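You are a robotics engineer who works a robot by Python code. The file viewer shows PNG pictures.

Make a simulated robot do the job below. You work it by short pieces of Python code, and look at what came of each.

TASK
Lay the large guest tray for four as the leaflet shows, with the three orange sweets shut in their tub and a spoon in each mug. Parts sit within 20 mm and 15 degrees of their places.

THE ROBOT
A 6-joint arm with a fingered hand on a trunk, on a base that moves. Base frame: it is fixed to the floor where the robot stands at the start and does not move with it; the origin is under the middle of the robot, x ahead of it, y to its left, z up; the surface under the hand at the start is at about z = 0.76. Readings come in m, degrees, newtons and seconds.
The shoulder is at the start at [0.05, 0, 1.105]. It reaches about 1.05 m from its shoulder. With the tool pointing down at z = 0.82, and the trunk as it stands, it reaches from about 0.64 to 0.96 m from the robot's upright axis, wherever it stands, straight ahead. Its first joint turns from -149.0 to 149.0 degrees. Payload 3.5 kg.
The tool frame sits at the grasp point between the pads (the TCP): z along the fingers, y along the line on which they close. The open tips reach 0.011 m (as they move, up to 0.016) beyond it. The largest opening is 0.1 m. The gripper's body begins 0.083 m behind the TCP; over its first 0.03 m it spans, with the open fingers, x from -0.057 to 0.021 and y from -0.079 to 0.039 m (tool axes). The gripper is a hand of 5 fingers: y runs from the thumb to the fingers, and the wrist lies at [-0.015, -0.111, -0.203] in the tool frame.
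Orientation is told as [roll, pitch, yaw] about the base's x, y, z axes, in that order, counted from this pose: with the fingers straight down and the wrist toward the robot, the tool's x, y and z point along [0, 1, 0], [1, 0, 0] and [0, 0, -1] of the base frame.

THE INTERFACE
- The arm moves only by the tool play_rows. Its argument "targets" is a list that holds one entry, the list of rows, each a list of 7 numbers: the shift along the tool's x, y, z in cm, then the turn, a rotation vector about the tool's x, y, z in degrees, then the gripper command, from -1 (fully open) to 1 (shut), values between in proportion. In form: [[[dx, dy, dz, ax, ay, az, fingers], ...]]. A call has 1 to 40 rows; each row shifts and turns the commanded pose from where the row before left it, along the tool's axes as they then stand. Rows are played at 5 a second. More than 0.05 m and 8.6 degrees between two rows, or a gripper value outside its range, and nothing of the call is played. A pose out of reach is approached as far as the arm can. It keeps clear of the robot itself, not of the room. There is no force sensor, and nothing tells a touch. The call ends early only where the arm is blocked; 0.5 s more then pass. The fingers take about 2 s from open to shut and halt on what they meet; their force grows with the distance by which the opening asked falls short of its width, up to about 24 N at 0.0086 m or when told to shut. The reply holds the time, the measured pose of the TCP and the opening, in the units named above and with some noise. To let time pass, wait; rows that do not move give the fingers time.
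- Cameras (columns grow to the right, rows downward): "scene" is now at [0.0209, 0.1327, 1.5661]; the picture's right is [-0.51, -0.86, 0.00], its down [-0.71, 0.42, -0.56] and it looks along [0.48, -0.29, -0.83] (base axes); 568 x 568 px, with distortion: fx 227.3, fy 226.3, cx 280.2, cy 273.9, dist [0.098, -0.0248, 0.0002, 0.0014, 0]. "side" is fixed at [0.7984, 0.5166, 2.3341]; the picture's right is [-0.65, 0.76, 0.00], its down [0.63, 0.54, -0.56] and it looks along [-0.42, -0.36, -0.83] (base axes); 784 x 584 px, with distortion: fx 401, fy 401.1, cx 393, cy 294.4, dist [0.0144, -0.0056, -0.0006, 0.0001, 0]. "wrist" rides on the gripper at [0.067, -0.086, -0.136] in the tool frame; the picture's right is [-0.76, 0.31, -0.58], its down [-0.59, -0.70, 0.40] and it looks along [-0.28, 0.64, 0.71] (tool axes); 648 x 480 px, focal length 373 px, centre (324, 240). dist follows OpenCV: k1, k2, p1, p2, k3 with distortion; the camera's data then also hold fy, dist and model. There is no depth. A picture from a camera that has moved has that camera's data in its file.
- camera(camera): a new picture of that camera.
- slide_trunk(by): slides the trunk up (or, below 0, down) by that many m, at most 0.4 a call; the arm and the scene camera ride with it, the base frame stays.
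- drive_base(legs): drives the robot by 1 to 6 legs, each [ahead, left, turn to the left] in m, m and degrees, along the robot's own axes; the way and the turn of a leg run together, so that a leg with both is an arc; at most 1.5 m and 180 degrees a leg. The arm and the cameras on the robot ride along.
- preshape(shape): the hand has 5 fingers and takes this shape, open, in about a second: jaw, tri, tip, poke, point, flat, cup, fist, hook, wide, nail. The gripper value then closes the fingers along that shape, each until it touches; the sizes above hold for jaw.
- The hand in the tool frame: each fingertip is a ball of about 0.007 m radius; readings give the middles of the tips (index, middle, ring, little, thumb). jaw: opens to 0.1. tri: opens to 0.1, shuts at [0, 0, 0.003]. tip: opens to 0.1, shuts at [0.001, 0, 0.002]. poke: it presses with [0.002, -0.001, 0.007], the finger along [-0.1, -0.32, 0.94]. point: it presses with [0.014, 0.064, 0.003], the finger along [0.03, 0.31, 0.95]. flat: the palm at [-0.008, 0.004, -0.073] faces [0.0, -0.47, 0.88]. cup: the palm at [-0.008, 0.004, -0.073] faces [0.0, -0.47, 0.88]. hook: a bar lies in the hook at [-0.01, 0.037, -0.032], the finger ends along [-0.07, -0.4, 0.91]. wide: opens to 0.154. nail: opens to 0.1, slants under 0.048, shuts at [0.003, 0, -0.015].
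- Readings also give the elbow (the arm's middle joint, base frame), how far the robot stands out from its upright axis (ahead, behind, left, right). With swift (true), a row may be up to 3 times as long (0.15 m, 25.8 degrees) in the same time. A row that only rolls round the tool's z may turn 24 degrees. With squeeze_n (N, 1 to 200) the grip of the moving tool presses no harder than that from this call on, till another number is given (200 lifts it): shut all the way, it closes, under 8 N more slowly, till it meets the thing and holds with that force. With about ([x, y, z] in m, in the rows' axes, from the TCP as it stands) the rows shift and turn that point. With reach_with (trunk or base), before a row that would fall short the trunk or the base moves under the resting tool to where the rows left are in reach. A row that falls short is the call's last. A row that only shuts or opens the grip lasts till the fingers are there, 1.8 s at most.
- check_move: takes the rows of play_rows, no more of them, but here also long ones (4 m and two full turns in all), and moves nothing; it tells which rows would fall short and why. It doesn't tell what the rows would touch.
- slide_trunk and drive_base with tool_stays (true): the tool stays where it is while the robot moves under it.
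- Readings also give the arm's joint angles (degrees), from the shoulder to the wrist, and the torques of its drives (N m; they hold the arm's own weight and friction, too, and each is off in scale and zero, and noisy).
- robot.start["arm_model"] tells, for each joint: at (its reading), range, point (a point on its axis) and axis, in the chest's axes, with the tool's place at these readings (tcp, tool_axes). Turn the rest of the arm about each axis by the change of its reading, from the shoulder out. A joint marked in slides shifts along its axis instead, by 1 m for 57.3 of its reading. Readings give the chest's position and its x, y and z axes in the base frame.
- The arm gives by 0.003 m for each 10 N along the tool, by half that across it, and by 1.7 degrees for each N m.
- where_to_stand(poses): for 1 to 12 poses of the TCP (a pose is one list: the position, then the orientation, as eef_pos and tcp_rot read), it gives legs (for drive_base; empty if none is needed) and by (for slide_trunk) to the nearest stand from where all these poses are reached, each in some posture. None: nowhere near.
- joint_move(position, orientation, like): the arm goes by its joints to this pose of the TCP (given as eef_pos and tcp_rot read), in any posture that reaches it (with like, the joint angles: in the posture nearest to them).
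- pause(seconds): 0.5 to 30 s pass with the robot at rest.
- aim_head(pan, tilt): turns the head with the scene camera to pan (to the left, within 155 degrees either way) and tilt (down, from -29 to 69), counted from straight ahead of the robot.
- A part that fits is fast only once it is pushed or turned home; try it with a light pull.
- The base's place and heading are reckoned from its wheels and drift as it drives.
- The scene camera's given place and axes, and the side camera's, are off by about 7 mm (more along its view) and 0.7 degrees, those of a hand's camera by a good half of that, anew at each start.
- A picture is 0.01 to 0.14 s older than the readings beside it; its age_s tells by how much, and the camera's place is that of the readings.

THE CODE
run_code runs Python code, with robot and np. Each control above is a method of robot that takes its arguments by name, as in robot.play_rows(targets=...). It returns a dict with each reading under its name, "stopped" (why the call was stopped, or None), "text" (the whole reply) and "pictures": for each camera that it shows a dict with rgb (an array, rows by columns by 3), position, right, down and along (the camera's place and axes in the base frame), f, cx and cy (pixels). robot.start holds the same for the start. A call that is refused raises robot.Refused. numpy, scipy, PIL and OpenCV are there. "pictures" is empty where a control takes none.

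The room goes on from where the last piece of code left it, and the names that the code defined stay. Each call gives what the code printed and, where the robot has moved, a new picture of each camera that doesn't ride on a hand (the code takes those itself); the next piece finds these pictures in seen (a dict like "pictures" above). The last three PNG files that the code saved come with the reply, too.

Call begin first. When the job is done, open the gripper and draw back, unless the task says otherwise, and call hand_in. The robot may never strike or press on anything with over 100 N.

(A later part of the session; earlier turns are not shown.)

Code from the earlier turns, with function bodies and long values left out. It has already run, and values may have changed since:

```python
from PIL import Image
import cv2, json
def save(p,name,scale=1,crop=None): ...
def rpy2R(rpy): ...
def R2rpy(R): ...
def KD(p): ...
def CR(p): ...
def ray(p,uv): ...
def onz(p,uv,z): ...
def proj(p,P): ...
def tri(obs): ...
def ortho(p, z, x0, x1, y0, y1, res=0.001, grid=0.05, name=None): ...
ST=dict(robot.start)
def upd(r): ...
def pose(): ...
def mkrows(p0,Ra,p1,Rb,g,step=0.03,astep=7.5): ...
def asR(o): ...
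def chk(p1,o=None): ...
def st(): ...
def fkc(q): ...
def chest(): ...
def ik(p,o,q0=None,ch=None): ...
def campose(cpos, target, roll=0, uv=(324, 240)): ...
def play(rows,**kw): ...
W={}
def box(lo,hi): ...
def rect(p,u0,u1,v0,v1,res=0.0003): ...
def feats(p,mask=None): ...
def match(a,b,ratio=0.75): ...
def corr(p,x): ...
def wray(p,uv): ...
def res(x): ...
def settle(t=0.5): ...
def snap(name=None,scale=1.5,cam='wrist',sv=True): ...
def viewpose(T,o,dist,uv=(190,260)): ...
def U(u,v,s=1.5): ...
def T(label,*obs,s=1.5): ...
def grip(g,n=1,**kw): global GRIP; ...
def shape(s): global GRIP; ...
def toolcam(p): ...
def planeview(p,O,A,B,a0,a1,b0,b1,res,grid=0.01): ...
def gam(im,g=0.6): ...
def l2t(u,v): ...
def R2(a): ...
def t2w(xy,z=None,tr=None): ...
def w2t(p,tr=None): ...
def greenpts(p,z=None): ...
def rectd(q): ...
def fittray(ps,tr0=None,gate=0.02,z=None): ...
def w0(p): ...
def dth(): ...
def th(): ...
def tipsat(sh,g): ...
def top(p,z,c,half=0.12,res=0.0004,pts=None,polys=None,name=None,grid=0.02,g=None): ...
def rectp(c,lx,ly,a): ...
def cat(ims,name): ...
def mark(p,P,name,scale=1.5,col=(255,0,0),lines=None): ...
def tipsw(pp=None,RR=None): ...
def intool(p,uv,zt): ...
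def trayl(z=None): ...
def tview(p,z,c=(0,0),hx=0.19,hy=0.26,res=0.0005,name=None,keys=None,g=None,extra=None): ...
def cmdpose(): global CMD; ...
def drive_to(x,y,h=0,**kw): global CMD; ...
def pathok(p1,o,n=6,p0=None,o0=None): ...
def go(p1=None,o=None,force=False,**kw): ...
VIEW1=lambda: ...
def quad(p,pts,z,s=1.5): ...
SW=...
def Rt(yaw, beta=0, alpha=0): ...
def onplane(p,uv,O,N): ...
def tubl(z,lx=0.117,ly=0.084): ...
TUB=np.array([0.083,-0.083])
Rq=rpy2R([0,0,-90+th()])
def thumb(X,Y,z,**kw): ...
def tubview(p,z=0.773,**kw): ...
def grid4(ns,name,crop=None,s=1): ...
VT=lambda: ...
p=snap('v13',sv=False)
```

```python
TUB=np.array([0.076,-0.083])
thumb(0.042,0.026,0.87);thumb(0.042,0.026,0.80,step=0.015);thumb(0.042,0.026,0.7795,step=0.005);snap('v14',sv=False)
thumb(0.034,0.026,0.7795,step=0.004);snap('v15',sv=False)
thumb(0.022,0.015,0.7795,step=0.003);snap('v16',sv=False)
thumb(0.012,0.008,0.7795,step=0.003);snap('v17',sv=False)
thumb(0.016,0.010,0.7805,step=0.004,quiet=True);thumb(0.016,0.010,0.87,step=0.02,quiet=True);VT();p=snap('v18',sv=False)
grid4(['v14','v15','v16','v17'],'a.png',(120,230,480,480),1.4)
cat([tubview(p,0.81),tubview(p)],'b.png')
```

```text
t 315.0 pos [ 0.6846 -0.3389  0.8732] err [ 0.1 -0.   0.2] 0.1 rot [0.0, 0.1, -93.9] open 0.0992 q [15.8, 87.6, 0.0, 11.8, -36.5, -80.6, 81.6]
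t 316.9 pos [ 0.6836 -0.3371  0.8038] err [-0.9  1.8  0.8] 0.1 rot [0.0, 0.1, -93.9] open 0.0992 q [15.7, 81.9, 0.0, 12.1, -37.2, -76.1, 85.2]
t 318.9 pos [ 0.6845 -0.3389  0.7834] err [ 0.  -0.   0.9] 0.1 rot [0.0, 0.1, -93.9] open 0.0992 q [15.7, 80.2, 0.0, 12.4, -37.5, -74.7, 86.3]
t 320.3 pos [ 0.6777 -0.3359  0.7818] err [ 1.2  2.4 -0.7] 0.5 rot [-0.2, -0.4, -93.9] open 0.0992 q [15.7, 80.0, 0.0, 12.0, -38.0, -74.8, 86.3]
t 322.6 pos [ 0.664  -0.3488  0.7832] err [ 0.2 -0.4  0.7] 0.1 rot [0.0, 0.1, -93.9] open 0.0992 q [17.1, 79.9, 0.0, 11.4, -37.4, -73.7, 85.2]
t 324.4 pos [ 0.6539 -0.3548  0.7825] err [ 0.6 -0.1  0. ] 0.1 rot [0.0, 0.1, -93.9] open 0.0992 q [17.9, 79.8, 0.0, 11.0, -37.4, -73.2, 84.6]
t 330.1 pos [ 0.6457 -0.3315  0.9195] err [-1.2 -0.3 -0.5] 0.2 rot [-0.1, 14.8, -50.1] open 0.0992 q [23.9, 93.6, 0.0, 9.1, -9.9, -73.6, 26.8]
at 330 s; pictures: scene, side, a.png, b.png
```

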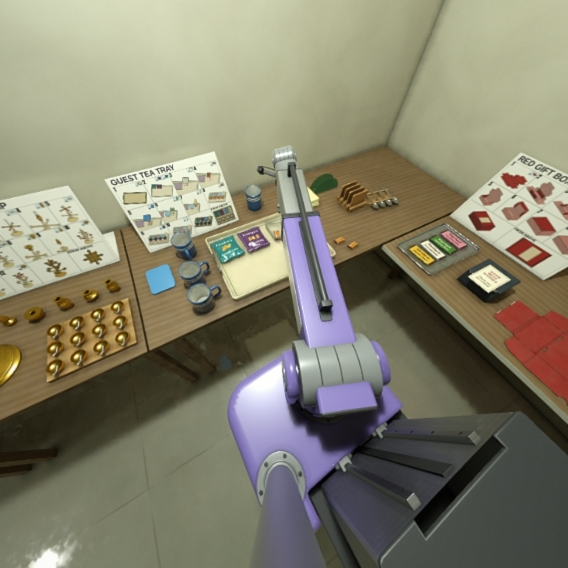

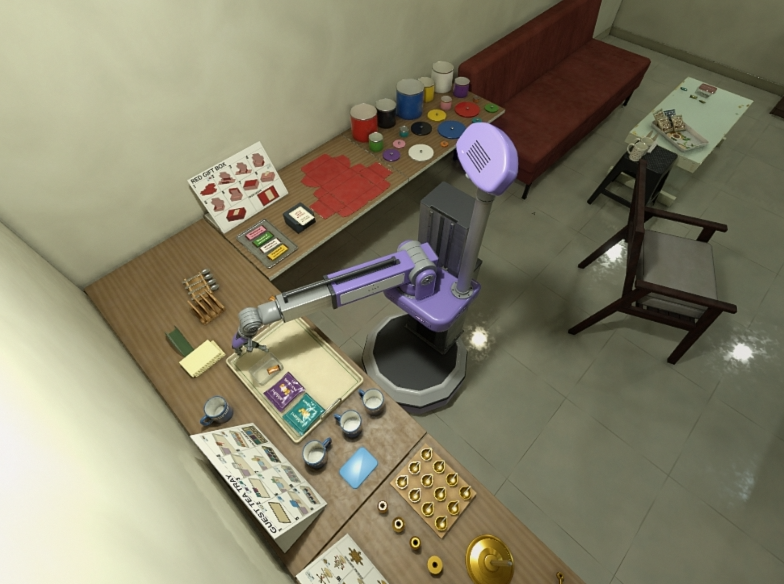

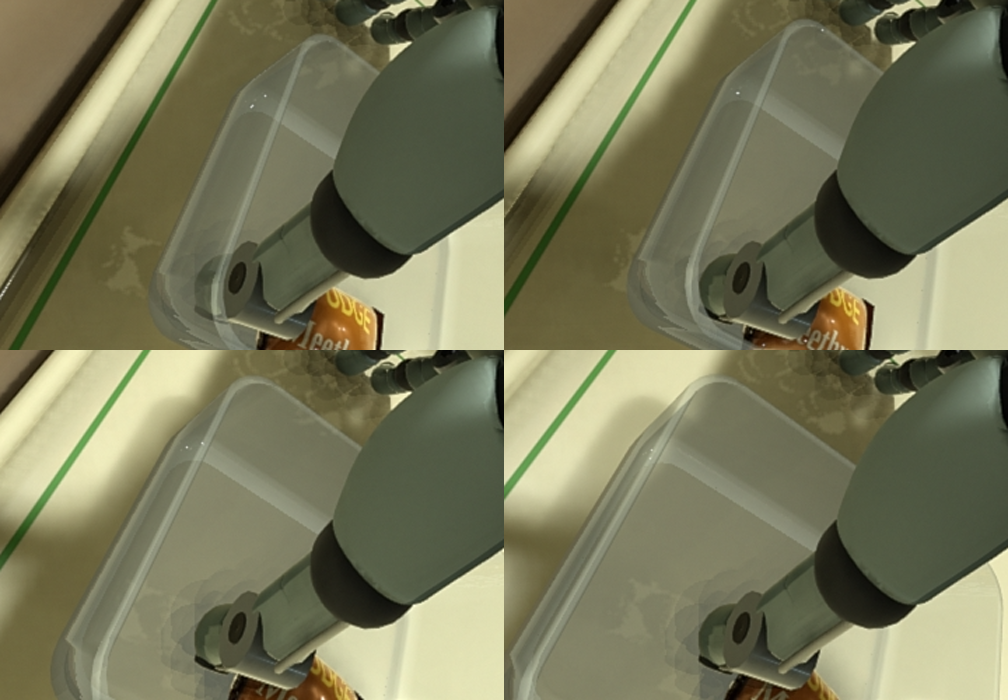

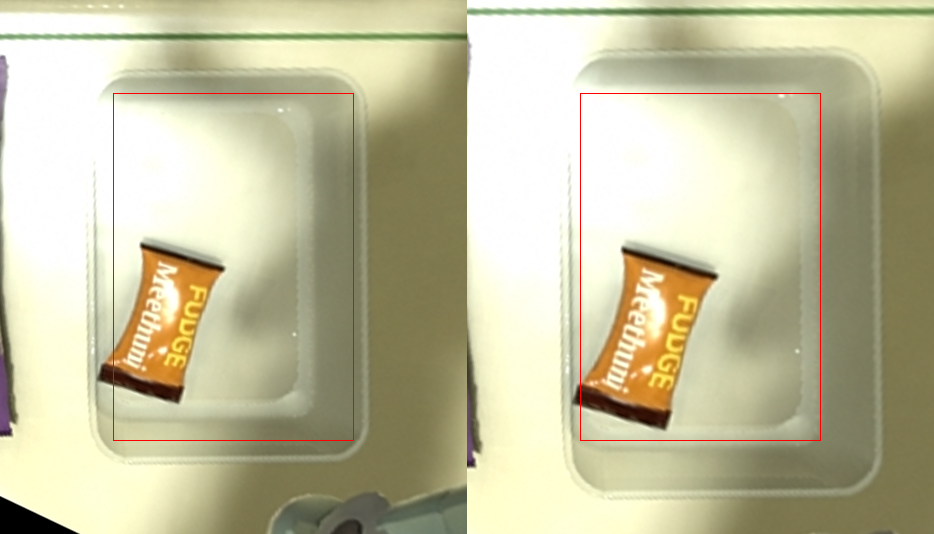

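```python
thumb(0.018,0.029,0.87);thumb(0.018,0.029,0.80,step=0.015,quiet=True);thumb(0.018,0.029,0.7795,step=0.005,quiet=True)
for i,(X,Y) in enumerate([(0.005,0.029),(-0.001,0.019),(-0.006,0.007),(-0.010,-0.004)]):
    thumb(X,Y,0.7795,step=0.003,quiet=True);snap('x%d'%i,sv=False)
thumb(-0.005,-0.004,0.7805,step=0.004,quiet=True);thumb(-0.005,-0.004,0.87,step=0.02,quiet=True);VT();p=snap('v19',sv=False)
cat([tubview(p,0.81),tubview(p)],'b.png')
```

```text
t 332.5 pos [ 0.6613 -0.3341  0.8743] err [0.5 0.1 1.3] 0.6 rot [0.1, -0.6, -93.8] open 0.0992 q [15.8, 87.6, 0.0, 10.5, -37.1, -80.4, 81.7]
t 348.9 pos [ 0.646  -0.3315  0.919 ] err [-0.9 -0.3 -1. ] 0.3 rot [-0.1, 15.1, -49.8] open 0.0993 q [24.0, 93.6, 0.0, 9.2, -9.6, -73.8, 26.4]
at 349 s; pictures: scene, side, b.png
```

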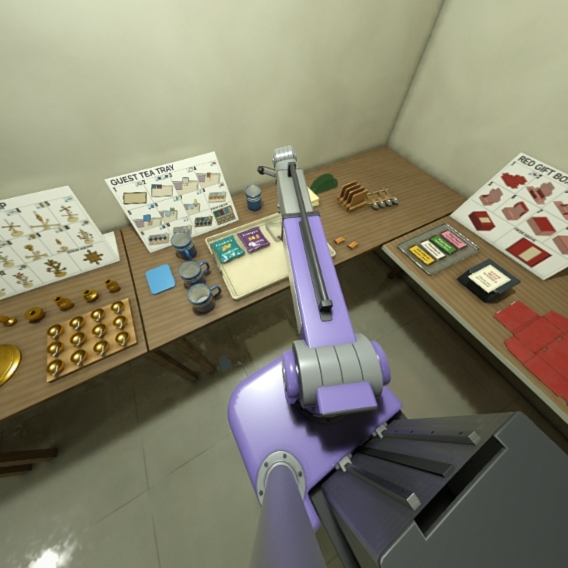

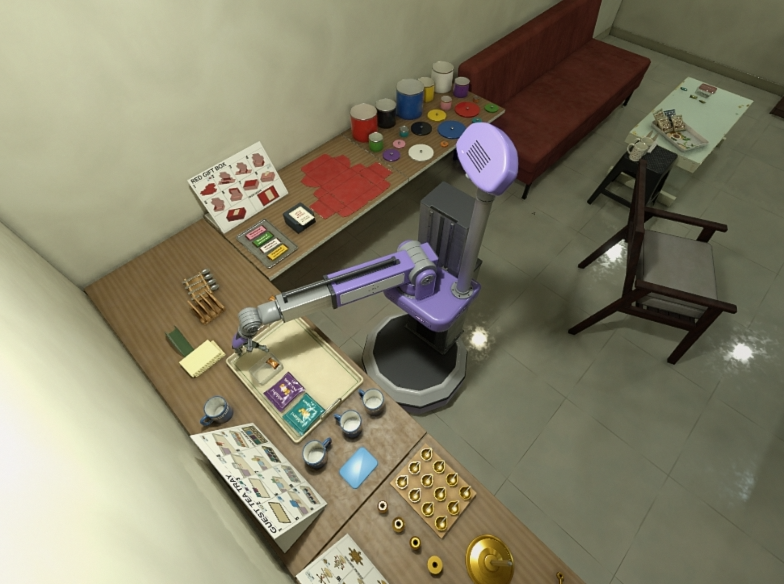

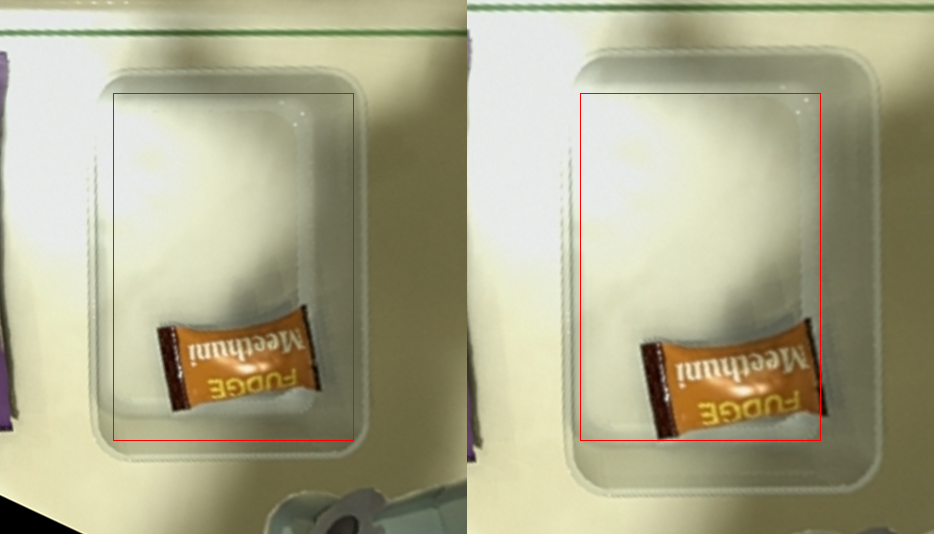

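```python
grip(-0.75)
thumb(0.0,-0.022,0.87);thumb(0.0,-0.022,0.80,step=0.015,quiet=True);thumb(0.0,-0.022,0.7795,step=0.005,quiet=True)
thumb(-0.008,-0.022,0.7795,step=0.003,quiet=True);thumb(-0.016,-0.014,0.7795,step=0.003,quiet=True)
thumb(0.0,0.0,0.782,step=0.005,quiet=True);thumb(0.042,0.0,0.783,step=0.008,quiet=True);thumb(0.0515,0.0,0.783,step=0.003,quiet=True);thumb(0.04,0.0,0.783,step=0.005,quiet=True)
thumb(0.04,0,0.87,step=0.02,quiet=True);VT();p=snap('v20',sv=False);fittray(p)
TUB=np.array([0.082,-0.083]);cat([tubview(p,0.81),tubview(p)],'b.png')
```

```text
t 352.8 pos [ 0.6402 -0.378   0.8727] err [ 0.4 -1.5 -0.3] 0.2 rot [0.0, 0.1, -94.2] open 0.0877 q [20.0, 87.5, 0.0, 10.1, -36.2, -78.2, 78.3]
t 371.3 pos [ 0.6471 -0.3314  0.9192] err [ 0.2 -0.2 -0.8] 0.2 rot [-0.2, 14.9, -50.1] open 0.0877 q [23.7, 93.6, 0.0, 9.2, -10.1, -73.9, 26.9]
tray [ 0.5752 -0.2163] -4.04 n back/front/left/right 780 0 0 381 rms 0.76
at 371 s; pictures: scene, side, b.png
```

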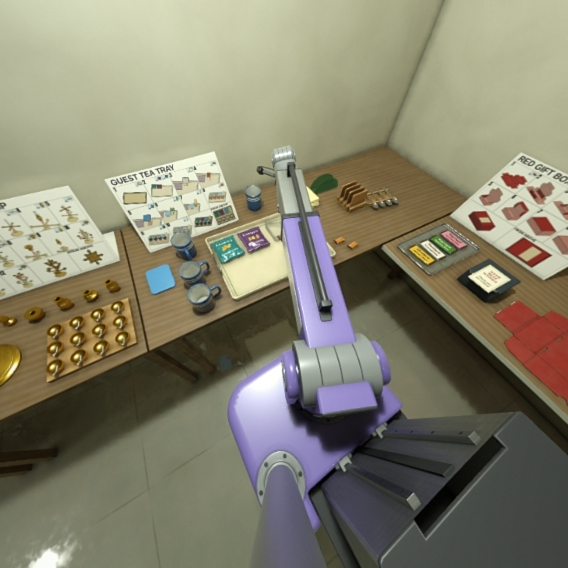

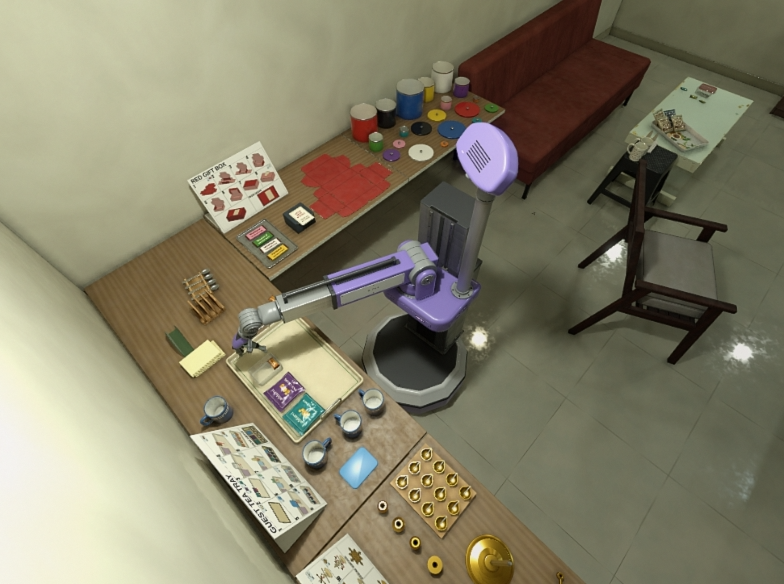

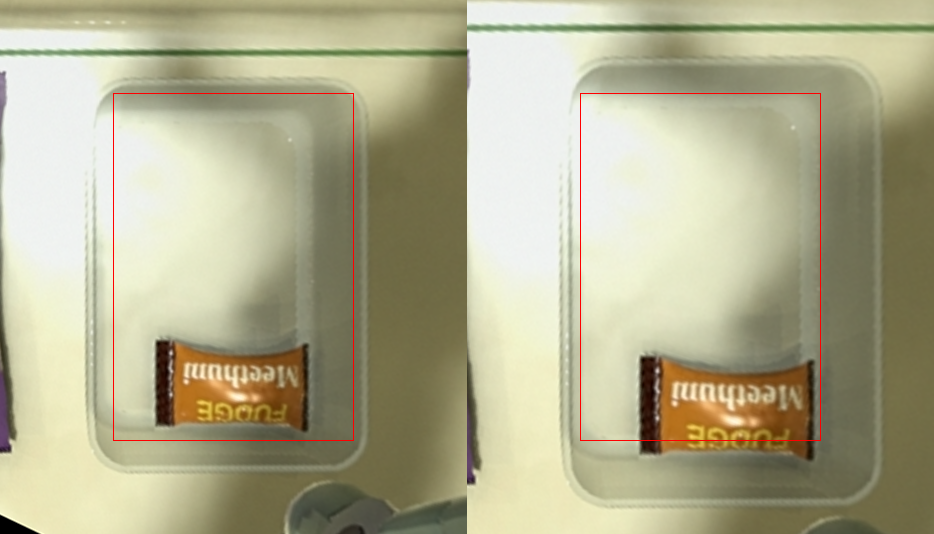

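```python
def hp(n): 
    im=gam(planeview(toolcam(W[n]),[0.001,0,0],[0,1,0],[0,0,1],-0.08,0.08,-0.1,0.03,0.0003));return im
Image.fromarray(np.hstack([hp('h_nail'),hp('h_tri')])).save('a.png')
Image.fromarray(gam(np.hstack([cv2.resize(W[n]['rgb'][140:430,270:520],None,fx=2.5,fy=2.5,interpolation=cv2.INTER_CUBIC) for n in('h_nail','h_tri')]))).save('b.png')
Image.fromarray(gam(np.hstack([cv2.resize(W[n]['rgb'][y0:y0+200,x0:x0+200],None,fx=3,fy=3,interpolation=cv2.INTER_CUBIC) for n,x0,y0 in(('p2',0,0),('v4',220,190))]))).save('c.png')
```

```text
at 371 s; pictures: a.png, b.png, c.png
```

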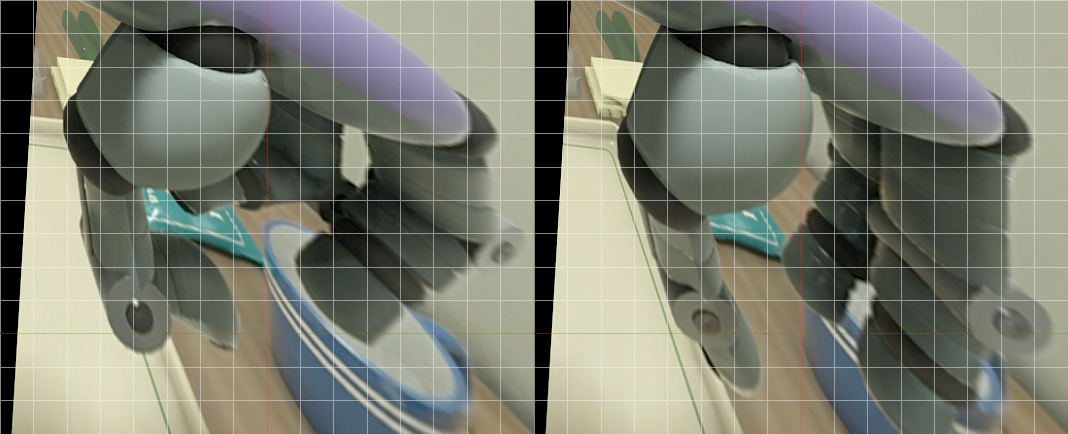

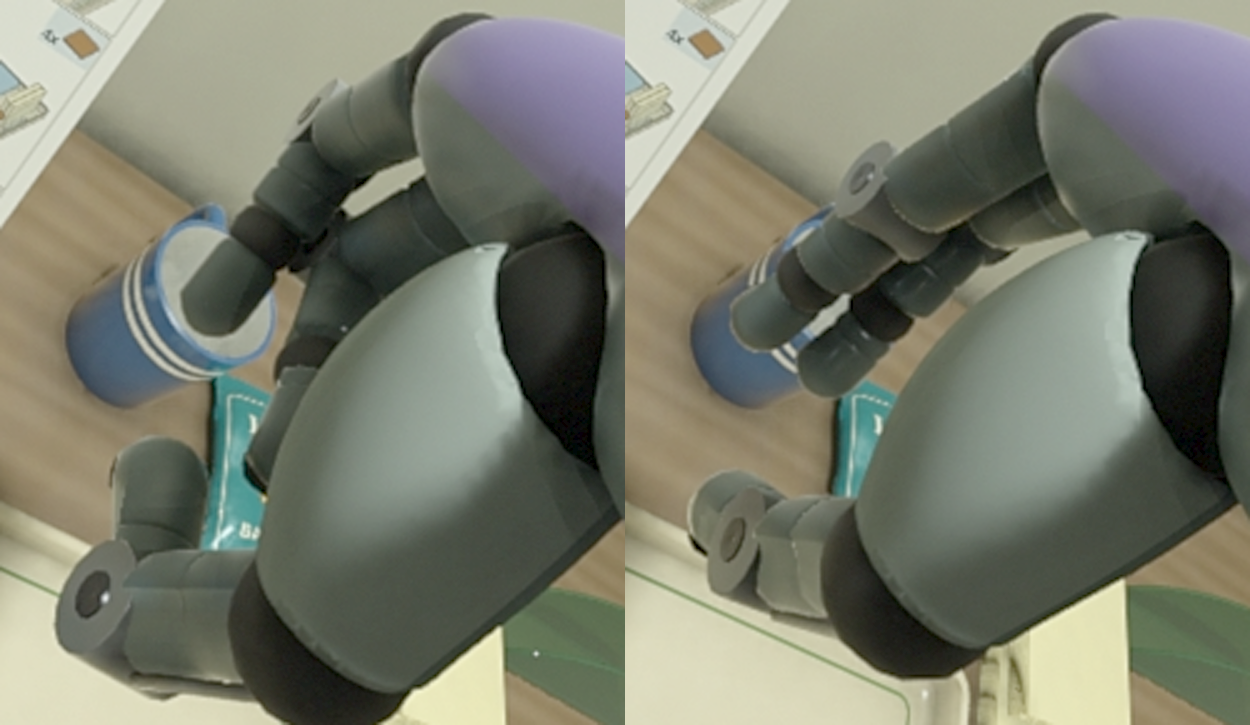

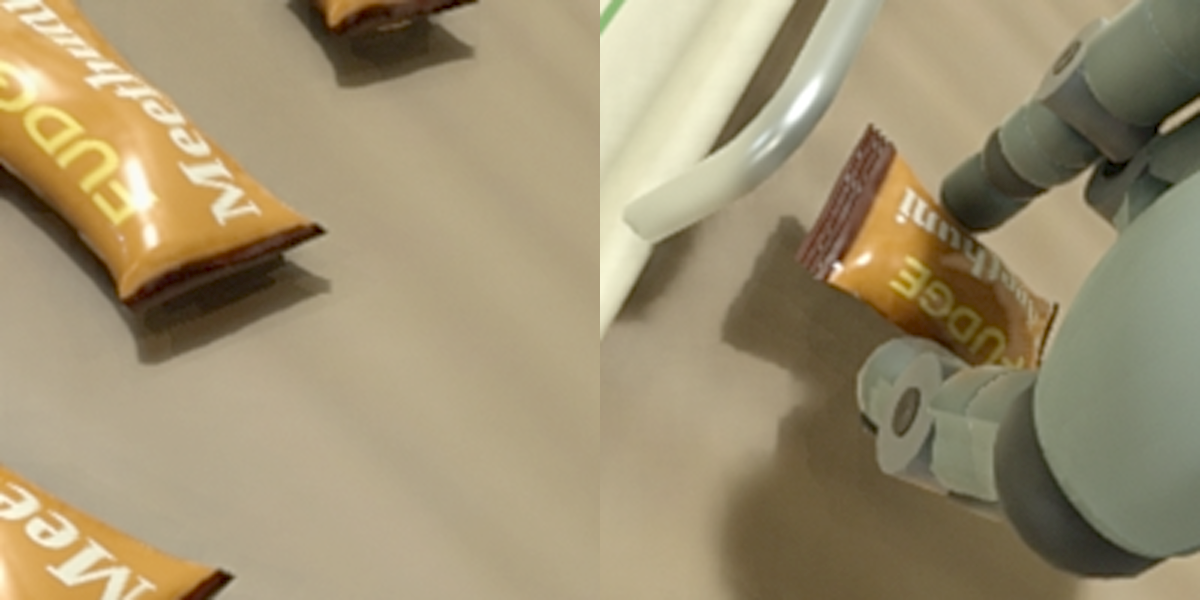

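```python
shape('tri')
c,a=SW[1];R=Rt(a,0);pg=np.r_[c,0.7735]
go([0.52,-0.5,0.92],[0,5,-20],g=0.15);go(pg+[0,0,0.07],R);go(pg+[0,0,0.02],R,step=0.02);p=snap('y0',sv=False)
im=top(p,0.766,c,half=0.05,res=0.00025,pts=tipsw(pg)[[0,1,4]],polys=[rectp(c,0.03,0.051,a)],name='b.png',grid=0.01,g=0.7)
go(pg,R,step=0.005);print(ST['joint torques'],ST['fingertips'])
grip(1,squeeze_n=8);grip(1);print(ST['opening'],ST['fingertips']);snap('y1',sv=False)
go(pg+[0,0,0.015],R,step=0.005);snap('y2',sv=False);print(ST['opening'],ST['fingertips'])
settle(6);snap('y3',sv=False);print(ST['opening'],ST['fingertips'])
settle(6);snap('y4',sv=False);print(ST['opening'],ST['fingertips'])
grid4(['y1','y2','y3','y4'],'a.png',(230,200,430,380),2.8)
```

```text
t 374.8 pos [ 0.5194 -0.5005  0.9209] err [-0.6 -0.5  0.9] 0.3 rot [-0.2, 4.9, -20.2] open 0.0419 q [47.0, 92.7, 0.0, 7.2, 15.4, -64.3, -30.6]
t 376.7 pos [ 0.4531 -0.5204  0.845 ] err [ 1.4 -0.9  1.5] 0.0 rot [0.0, 0.0, -3.9] open 0.0419 q [56.3, 84.6, 0.0, 6.4, 32.3, -64.1, -62.0]
t 378.3 pos [ 0.4532 -0.5183  0.7938] err [1.5 1.2 0.3] 0.0 rot [0.0, 0.0, -3.9] open 0.0419 q [56.3, 79.7, 0.0, 6.7, 33.7, -59.9, -65.0]
t 380.5 pos [ 0.4516 -0.5183  0.7749] err [-0.1  1.2  1.4] 0.0 rot [0.0, 0.0, -3.9] open 0.0419 q [56.4, 77.8, 0.0, 6.9, 34.3, -58.4, -66.3]
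[-0.39, 15.32, -0.09, -7.9, 0.93, 0.17, -0.03] [[0.0091, 0.0277, 0.004], [-0.0086, 0.0286, 0.004], [-0.0232, -0.0168, -0.0416], [-0.0341, -0.0162, -0.0474], [0.0, -0.0281, 0.0027]]
0.0153 [[0.0081, 0.0119, 0.0033], [-0.0094, 0.0133, 0.0029], [-0.0227, -0.0193, -0.0537], [-0.0318, -0.0168, -0.063], [0.0005, -0.0169, 0.0023]]
t 385.3 pos [ 0.452  -0.5197  0.7893] err [ 0.3 -0.2  0.8] 0.0 rot [0.0, 0.0, -3.9] open 0.0124 q [56.4, 79.2, 0.0, 6.7, 33.9, -59.6, -65.4]
0.0124 [[0.0091, 0.009, 0.0034], [-0.0082, 0.0111, 0.0037], [-0.0228, -0.0194, -0.055], [-0.0318, -0.0168, -0.063], [-0.0003, -0.0127, 0.0027]]
0.0091 [[0.0077, 0.0092, 0.0032], [-0.0085, 0.0106, 0.0028], [-0.0228, -0.0194, -0.055], [-0.0318, -0.0168, -0.063], [0.0003, -0.0142, 0.0021]]
0.0091 [[0.0077, 0.0092, 0.0032], [-0.0085, 0.0106, 0.0028], [-0.0228, -0.0194, -0.055], [-0.0318, -0.0168, -0.063], [0.0003, -0.0142, 0.0021]]
at 397 s; pictures: scene, side, b.png, a.png
```

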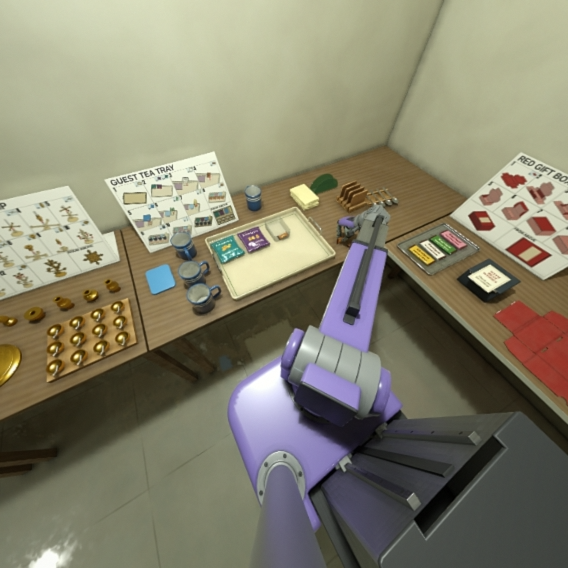

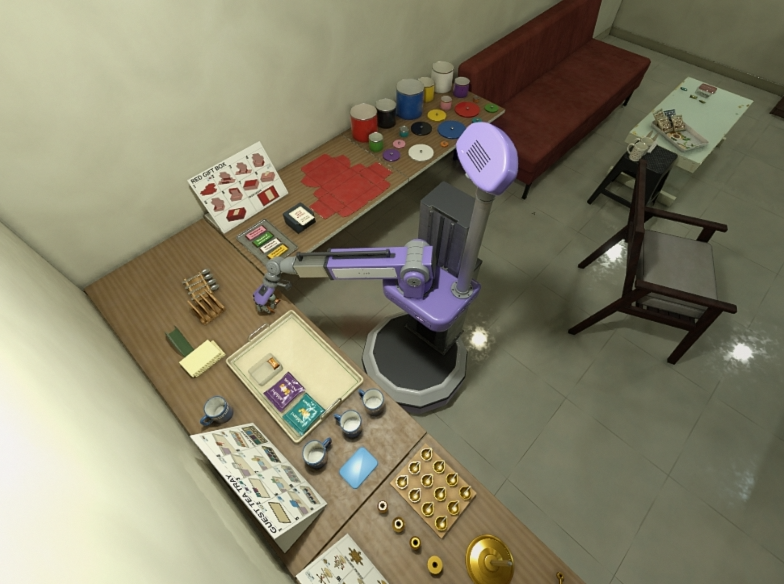

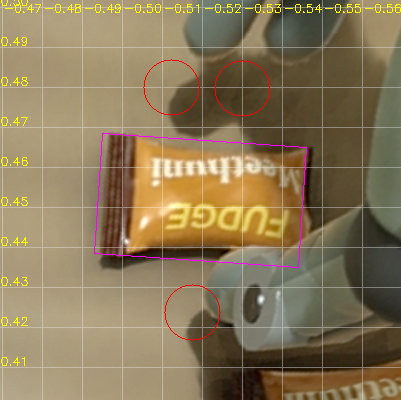

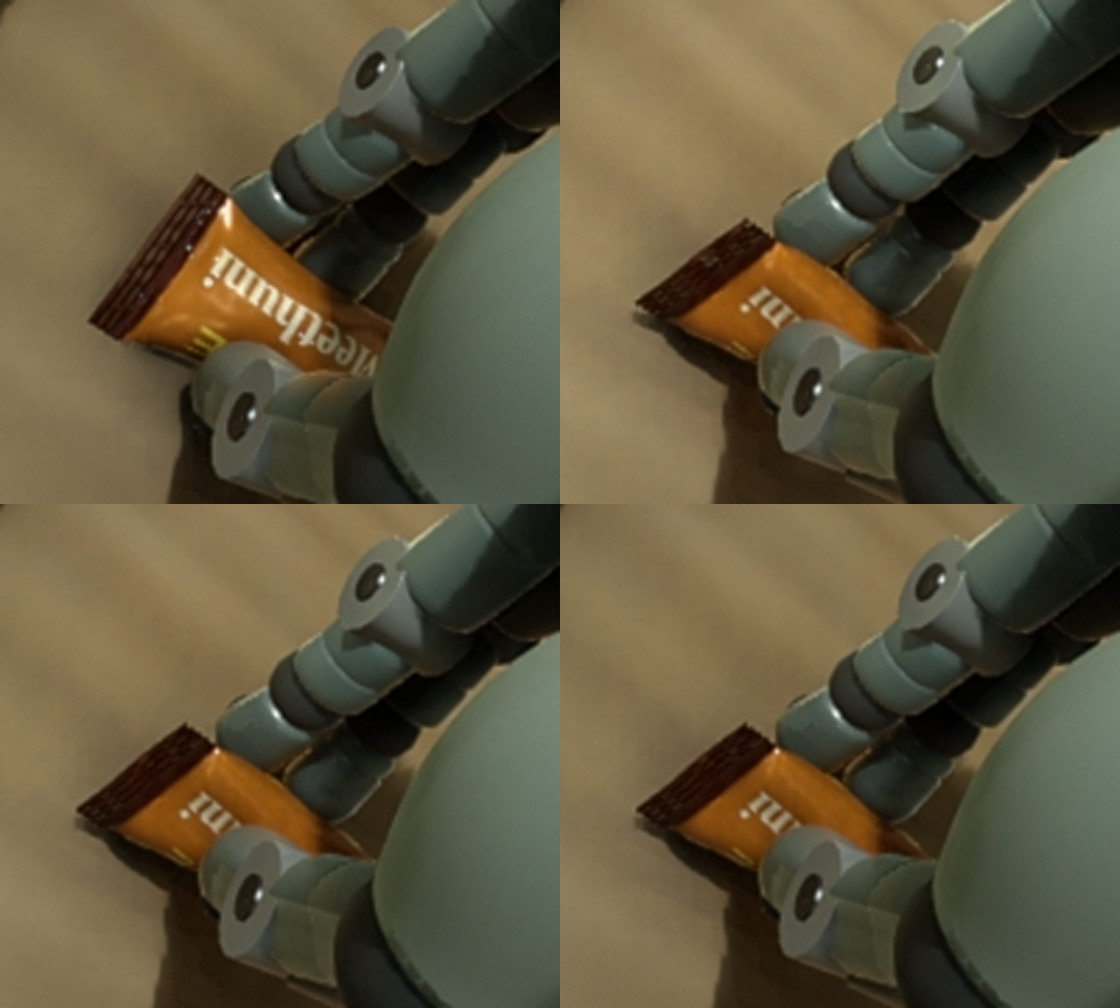

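```python
tc=toolcam(W['y4'])
for x in (0.021,0.0235,0.026):
    a=onplane(tc,[(296.8,278.6),(257.5,309.6)],[x,0,0],np.array([1.,0,0]));d=a[0]-a[1];print(a,np.linalg.norm(d),np.degrees(np.arctan2(-d[2],d[1])))
Image.fromarray(gam(planeview(tc,[0.0235,0,0],[0,1,0],[0,0,1],-0.05,0.05,-0.04,0.04,0.0002))).save('a.png')
```

```text
[[ 0.021  -0.0012 -0.0025]
 [ 0.021  -0.0073  0.0315]] 0.03449993416274999 79.84588173102428
[[ 0.0235 -0.0058 -0.0094]
 [ 0.0235 -0.0116  0.0228]] 0.03271817517411985 79.84588173102428
[[ 0.026  -0.0105 -0.0163]
 [ 0.026  -0.016   0.0141]] 0.030936416185489715 79.8458817310243
at 397 s; pictures: a.png
```

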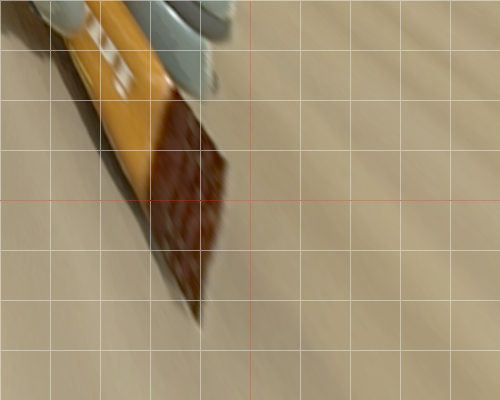

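```python
TUB=np.array([0.0795,-0.083])
go(pg+[0,0,0.09],R,step=0.015);snap('y5',sv=False)
Rp=rpy2R([0,12,th()]);pp=t2w(TUB+[0.0025,0.002],0.7945)
go(pp+[0,0,0.07],Rp,step=0.02);snap('y6',sv=False);print(ST['opening'])
go(pp+[0,0,0.008],Rp,step=0.012);snap('y7',sv=False)
go(pp,Rp,step=0.003);snap('y8',sv=False);print(ST['opening'])
grid4(['y5','y6','y7','y8'],'a.png',(130,160,480,460),1.7)
```

```text
t 399.3 pos [ 0.4504 -0.5194  0.8635] err [-1.3  0.1  0. ] 0.0 rot [0.0, 0.0, -3.9] open 0.0091 q [56.4, 86.3, 0.0, 6.1, 31.9, -65.6, -61.1]
t 403.3 pos [ 0.6511 -0.3027  0.8644] err [ 0.2 -0.3 -0.1] 0.2 rot [0.0, 11.8, -4.1] open 0.0095 q [25.7, 88.3, 0.0, 8.5, 10.2, -65.0, -24.5]
0.0095
t 405.4 pos [ 0.6512 -0.3019  0.8011] err [ 0.3  0.5 -1.4] 0.2 rot [0.0, 11.8, -4.1] open 0.0095 q [25.8, 82.6, 0.0, 8.8, 10.8, -59.5, -25.7]
t 406.9 pos [ 0.6498 -0.3024  0.7942] err [-1.1  0.  -0.3] 0.2 rot [0.0, 11.8, -4.1] open 0.0096 q [25.8, 82.0, 0.0, 8.8, 10.8, -58.8, -25.8]
0.0096
at 407 s; pictures: scene, side, a.png
```

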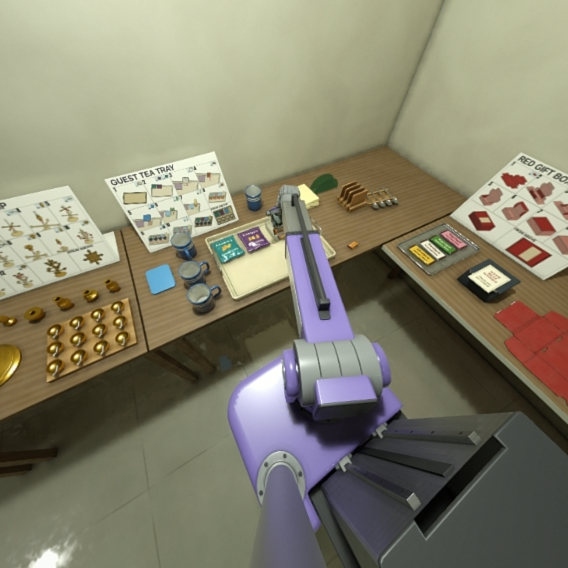

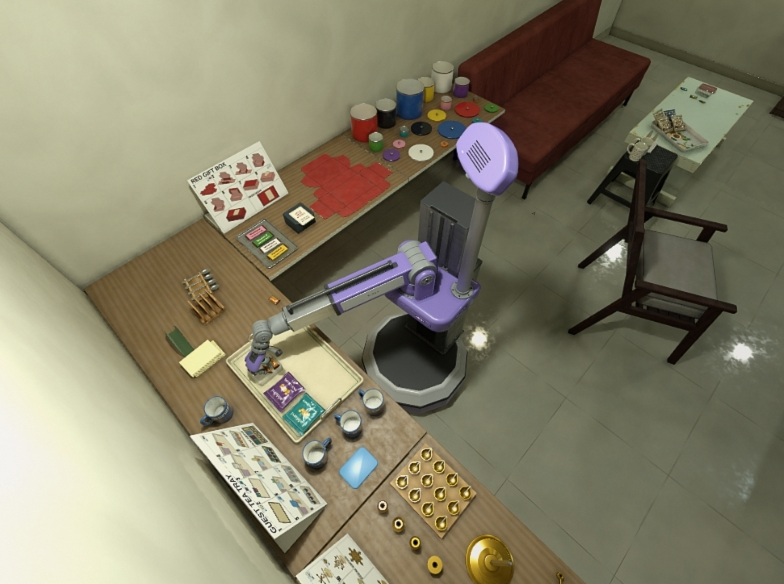

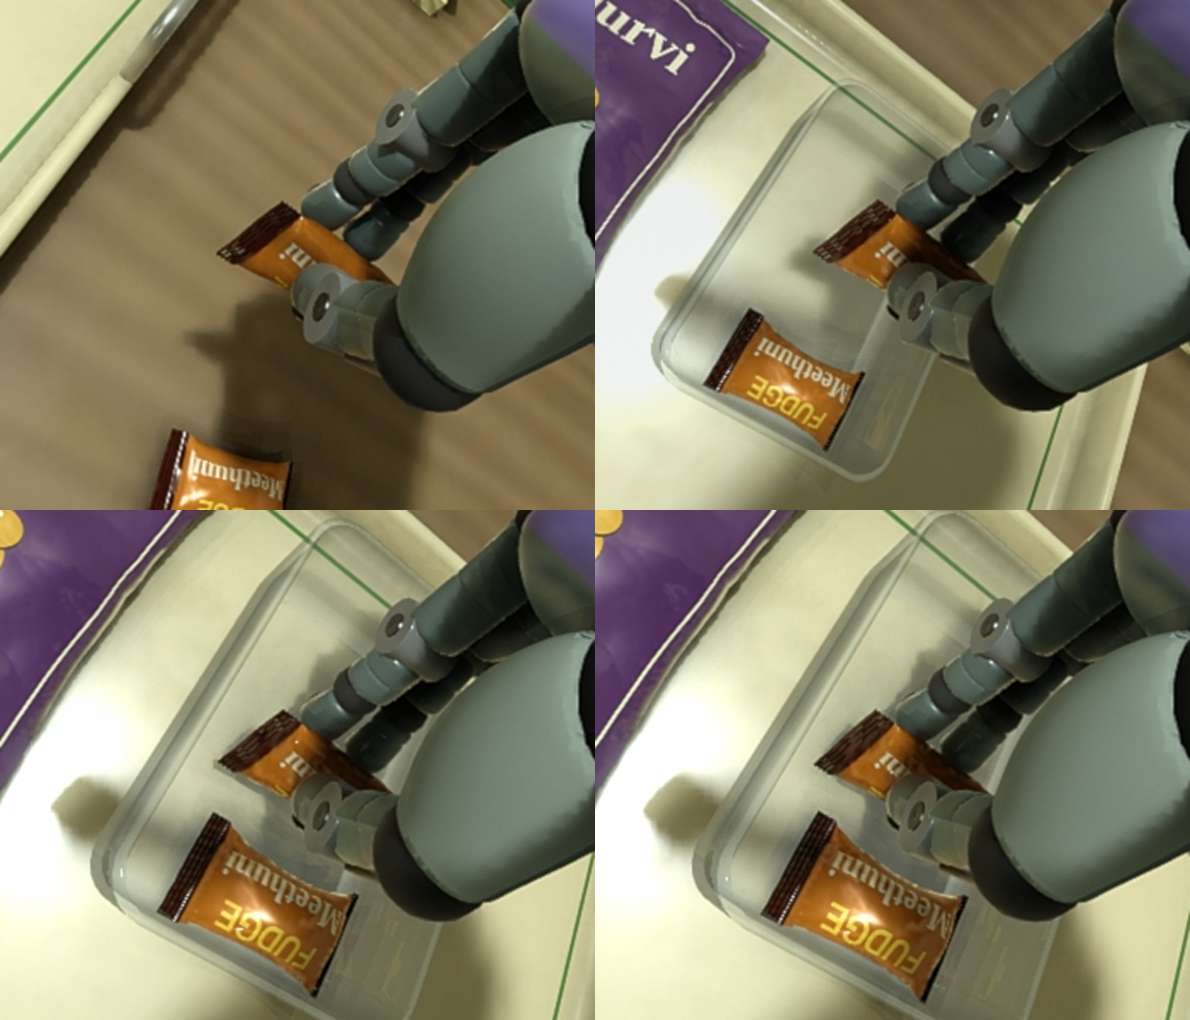

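```python
grip(0.6);snap('y9',sv=False);grip(0.2);snap('y10',sv=False);print(ST['opening'])
go(pp+[0,0,0.02],Rp,step=0.005,quiet=True);go(pp+[0,0,0.08],Rp,step=0.02,quiet=True);VT();p=snap('y11',sv=False)
grid4(['y9','y10'],'a.png',(130,160,480,460),1.4)
cat([tubview(p,0.81),tubview(p)],'b.png')
```

```text
0.0362
t 420.8 pos [ 0.6474 -0.3326  0.9191] err [ 0.5 -1.4 -0.9] 0.1 rot [0.0, 14.9, -50.1] open 0.0363 q [23.9, 93.6, 0.0, 9.2, -9.9, -73.8, 26.8]
at 421 s; pictures: scene, side, a.png, b.png
```

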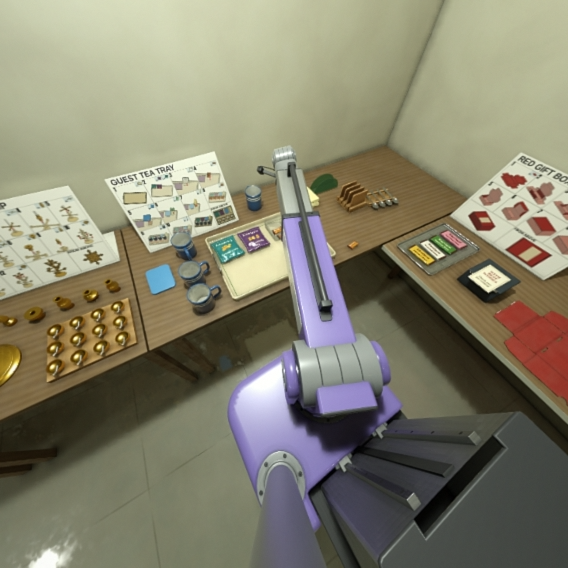

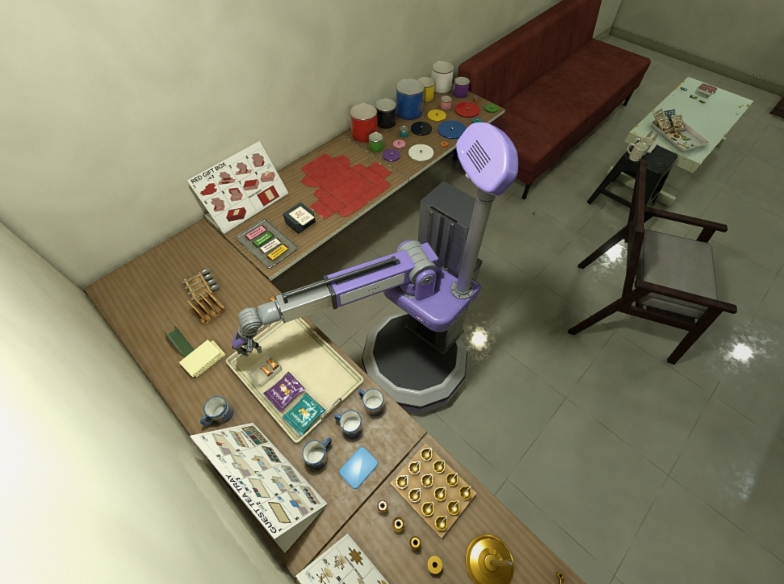

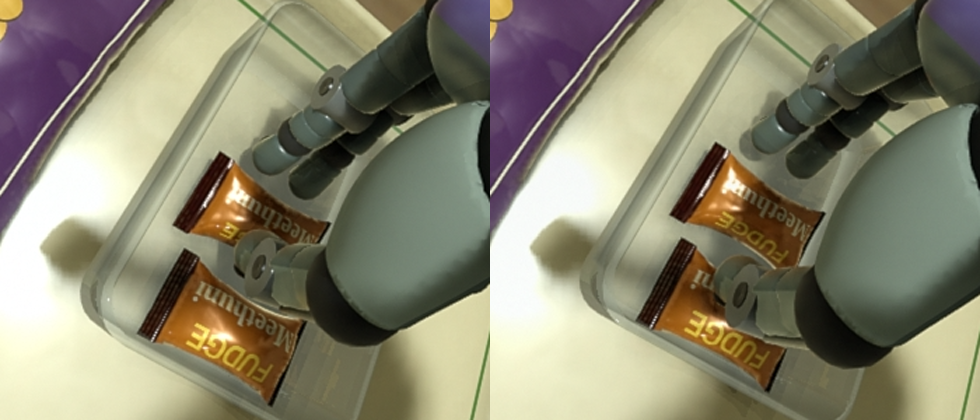

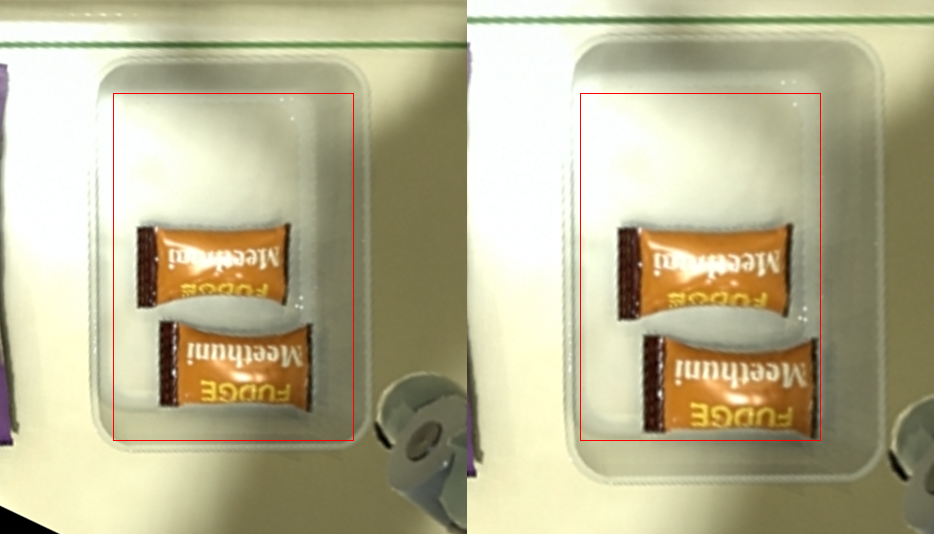

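```python
def tv2px(p,u,v,z=0.773,c=None,hx=0.08,hy=0.07,res=0.0003):
    c=TUB if c is None else c
    return proj(p,t2w([c[0]+hx-v*res,c[1]+hy-u*res],z))
for a,b in [((227,143),(152,227)),((179,213),(152,319)),((336,213),(326,225)),((191,238),(177,336)),((146,320),(177,432))]:
    X,e=tri([(W['y10'],(130+a[0]/1.4,160+a[1]/1.4)),(W['y11'],tv2px(W['y11'],*b))]);print(w2t(X)-TUB,X[2].round(4),e)
```

```text
[0.0116 0.0242] 0.7782 [0.0009 0.0009]
[-0.0164  0.0234] 0.768 [0.0005 0.0005]
[ 0.0122 -0.0254] 0.7836 [0.0007 0.0007]
[-0.0216  0.0157] 0.7693 [0.0007 0.0007]
[-0.051   0.0156] 0.7688 [0.0008 0.0008]
at 421 s; pictures: none, as the robot has not moved
```

```python
TUB=np.array([0.083,-0.083])
shape('jaw');grip(-0.75)
thumb(0.005,-0.001,0.87);thumb(0.005,-0.001,0.80,step=0.015,quiet=True);thumb(0.005,-0.001,0.792,step=0.004,quiet=True);snap('z0',sv=False)
thumb(0.005,-0.001,0.787,step=0.002);snap('z1',sv=False);print(ST['fingertips'][4])
thumb(0.005,-0.001,0.80,step=0.004,quiet=True);snap('z2',sv=False)
thumb(0.005,0,0.87,step=0.02,quiet=True);VT();p=snap('z3',sv=False)
grid4(['z0','z1'],'a.png',(120,230,480,480),1.4)
cat([tubview(p,0.81),tubview(p)],'b.png')
```

```text
t 426.5 pos [ 0.6539 -0.3568  0.8736] err [0.8 0.7 0.6] 0.2 rot [0.1, -0.1, -93.9] open 0.0812 q [18.0, 87.5, 0.0, 10.5, -36.4, -79.2, 79.9]
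t 434.1 pos [ 0.6518 -0.3581  0.7938] err [-1.3 -0.6  3.8] 0.8 rot [-0.1, 0.8, -93.9] open 0.0798 q [18.3, 80.8, 0.0, 11.0, -36.4, -74.0, 83.4]
[0.0001, -0.0523, 0.0032]
t 436.8 pos [ 0.6544 -0.3575  0.8001] err [ 1.3  0.5 -2.9] 0.2 rot [0.0, -0.2, -94.0] open 0.0792 q [18.0, 81.4, 0.0, 10.9, -37.5, -74.4, 83.7]
t 442.4 pos [ 0.6465 -0.3306  0.92  ] err [-0.4  0.6  0. ] 0.5 rot [-0.5, 15.0, -50.2] open 0.0792 q [23.7, 93.6, 0.0, 9.2, -10.2, -73.9, 26.9]
at 443 s; pictures: scene, side, a.png, b.png
```

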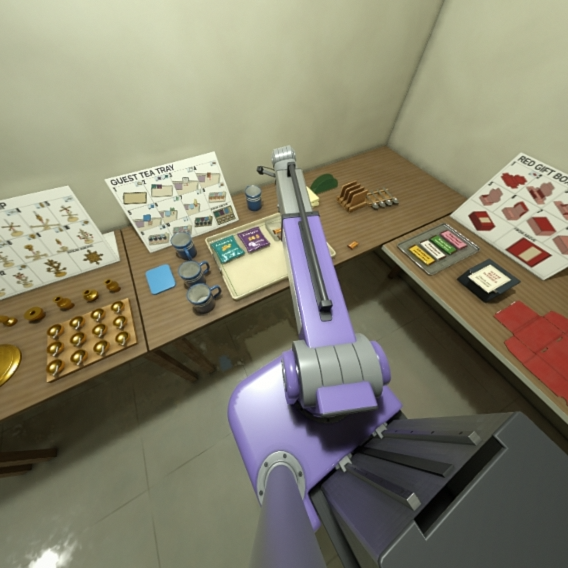

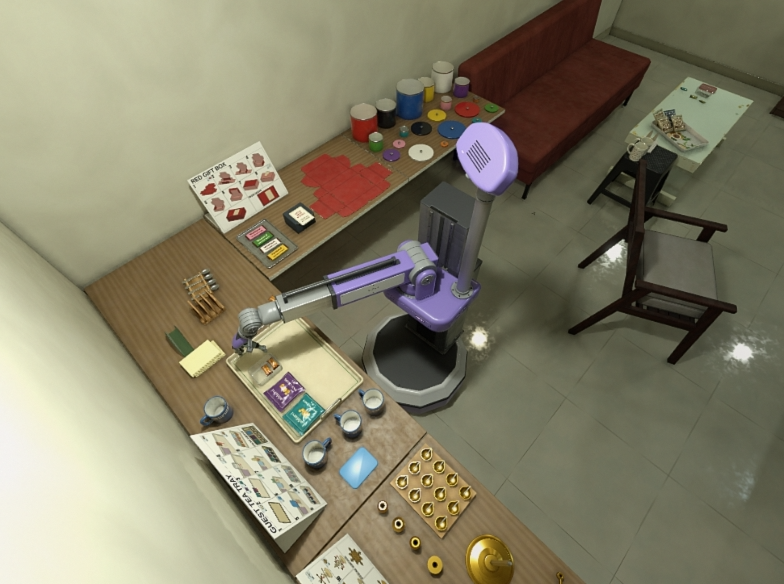

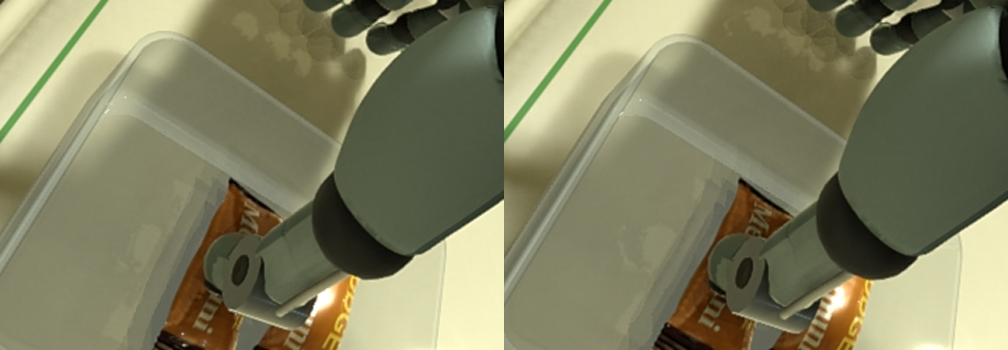

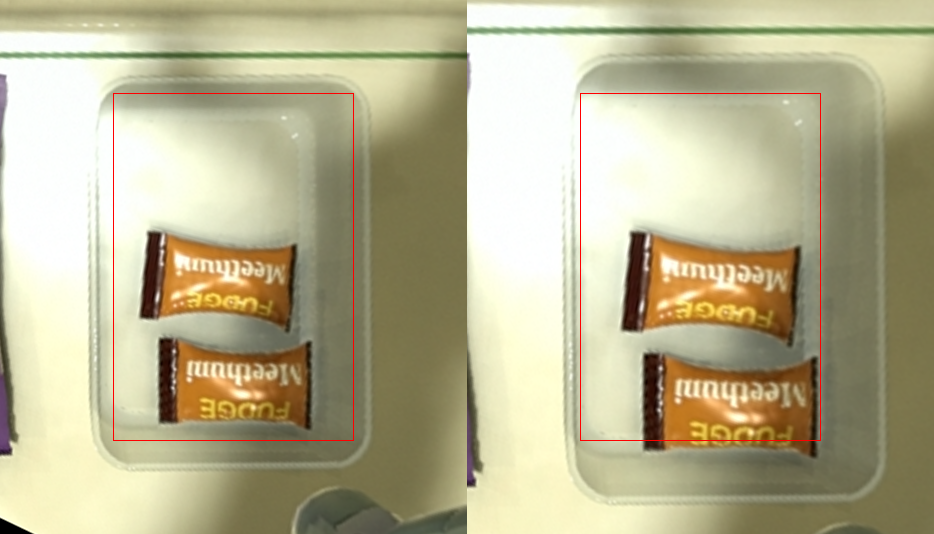

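```python
thumb(-0.032,0.0275,0.87);thumb(-0.032,0.0275,0.80,step=0.015,quiet=True);thumb(-0.032,0.0275,0.7795,step=0.004,quiet=True)
for i,(X,Y) in enumerate([(-0.014,0.025),(-0.011,0.012),(-0.008,-0.002),(0.002,-0.006)]):
    thumb(X,Y,0.7795,step=0.003,quiet=True);snap('x%d'%i,sv=False)
grid4(['x0','x1','x2','x3'],'a.png',(120,230,480,480),1.4)
```

```text
t 447.8 pos [ 0.6183 -0.3271  0.8731] err [ 0.1 -0.9  0.1] 0.2 rot [0.1, -0.2, -93.9] open 0.0792 q [16.3, 87.4, 0.0, 8.0, -36.7, -80.0, 81.3]
t 463.9 pos [ 0.6471 -0.3642  0.7824] err [-2.7 -2.2 -0.1] 0.3 rot [-0.1, -0.1, -94.3] open 0.0795 q [18.6, 79.7, 0.0, 10.9, -37.7, -72.9, 84.5]
at 465 s; pictures: scene, side, a.png
```

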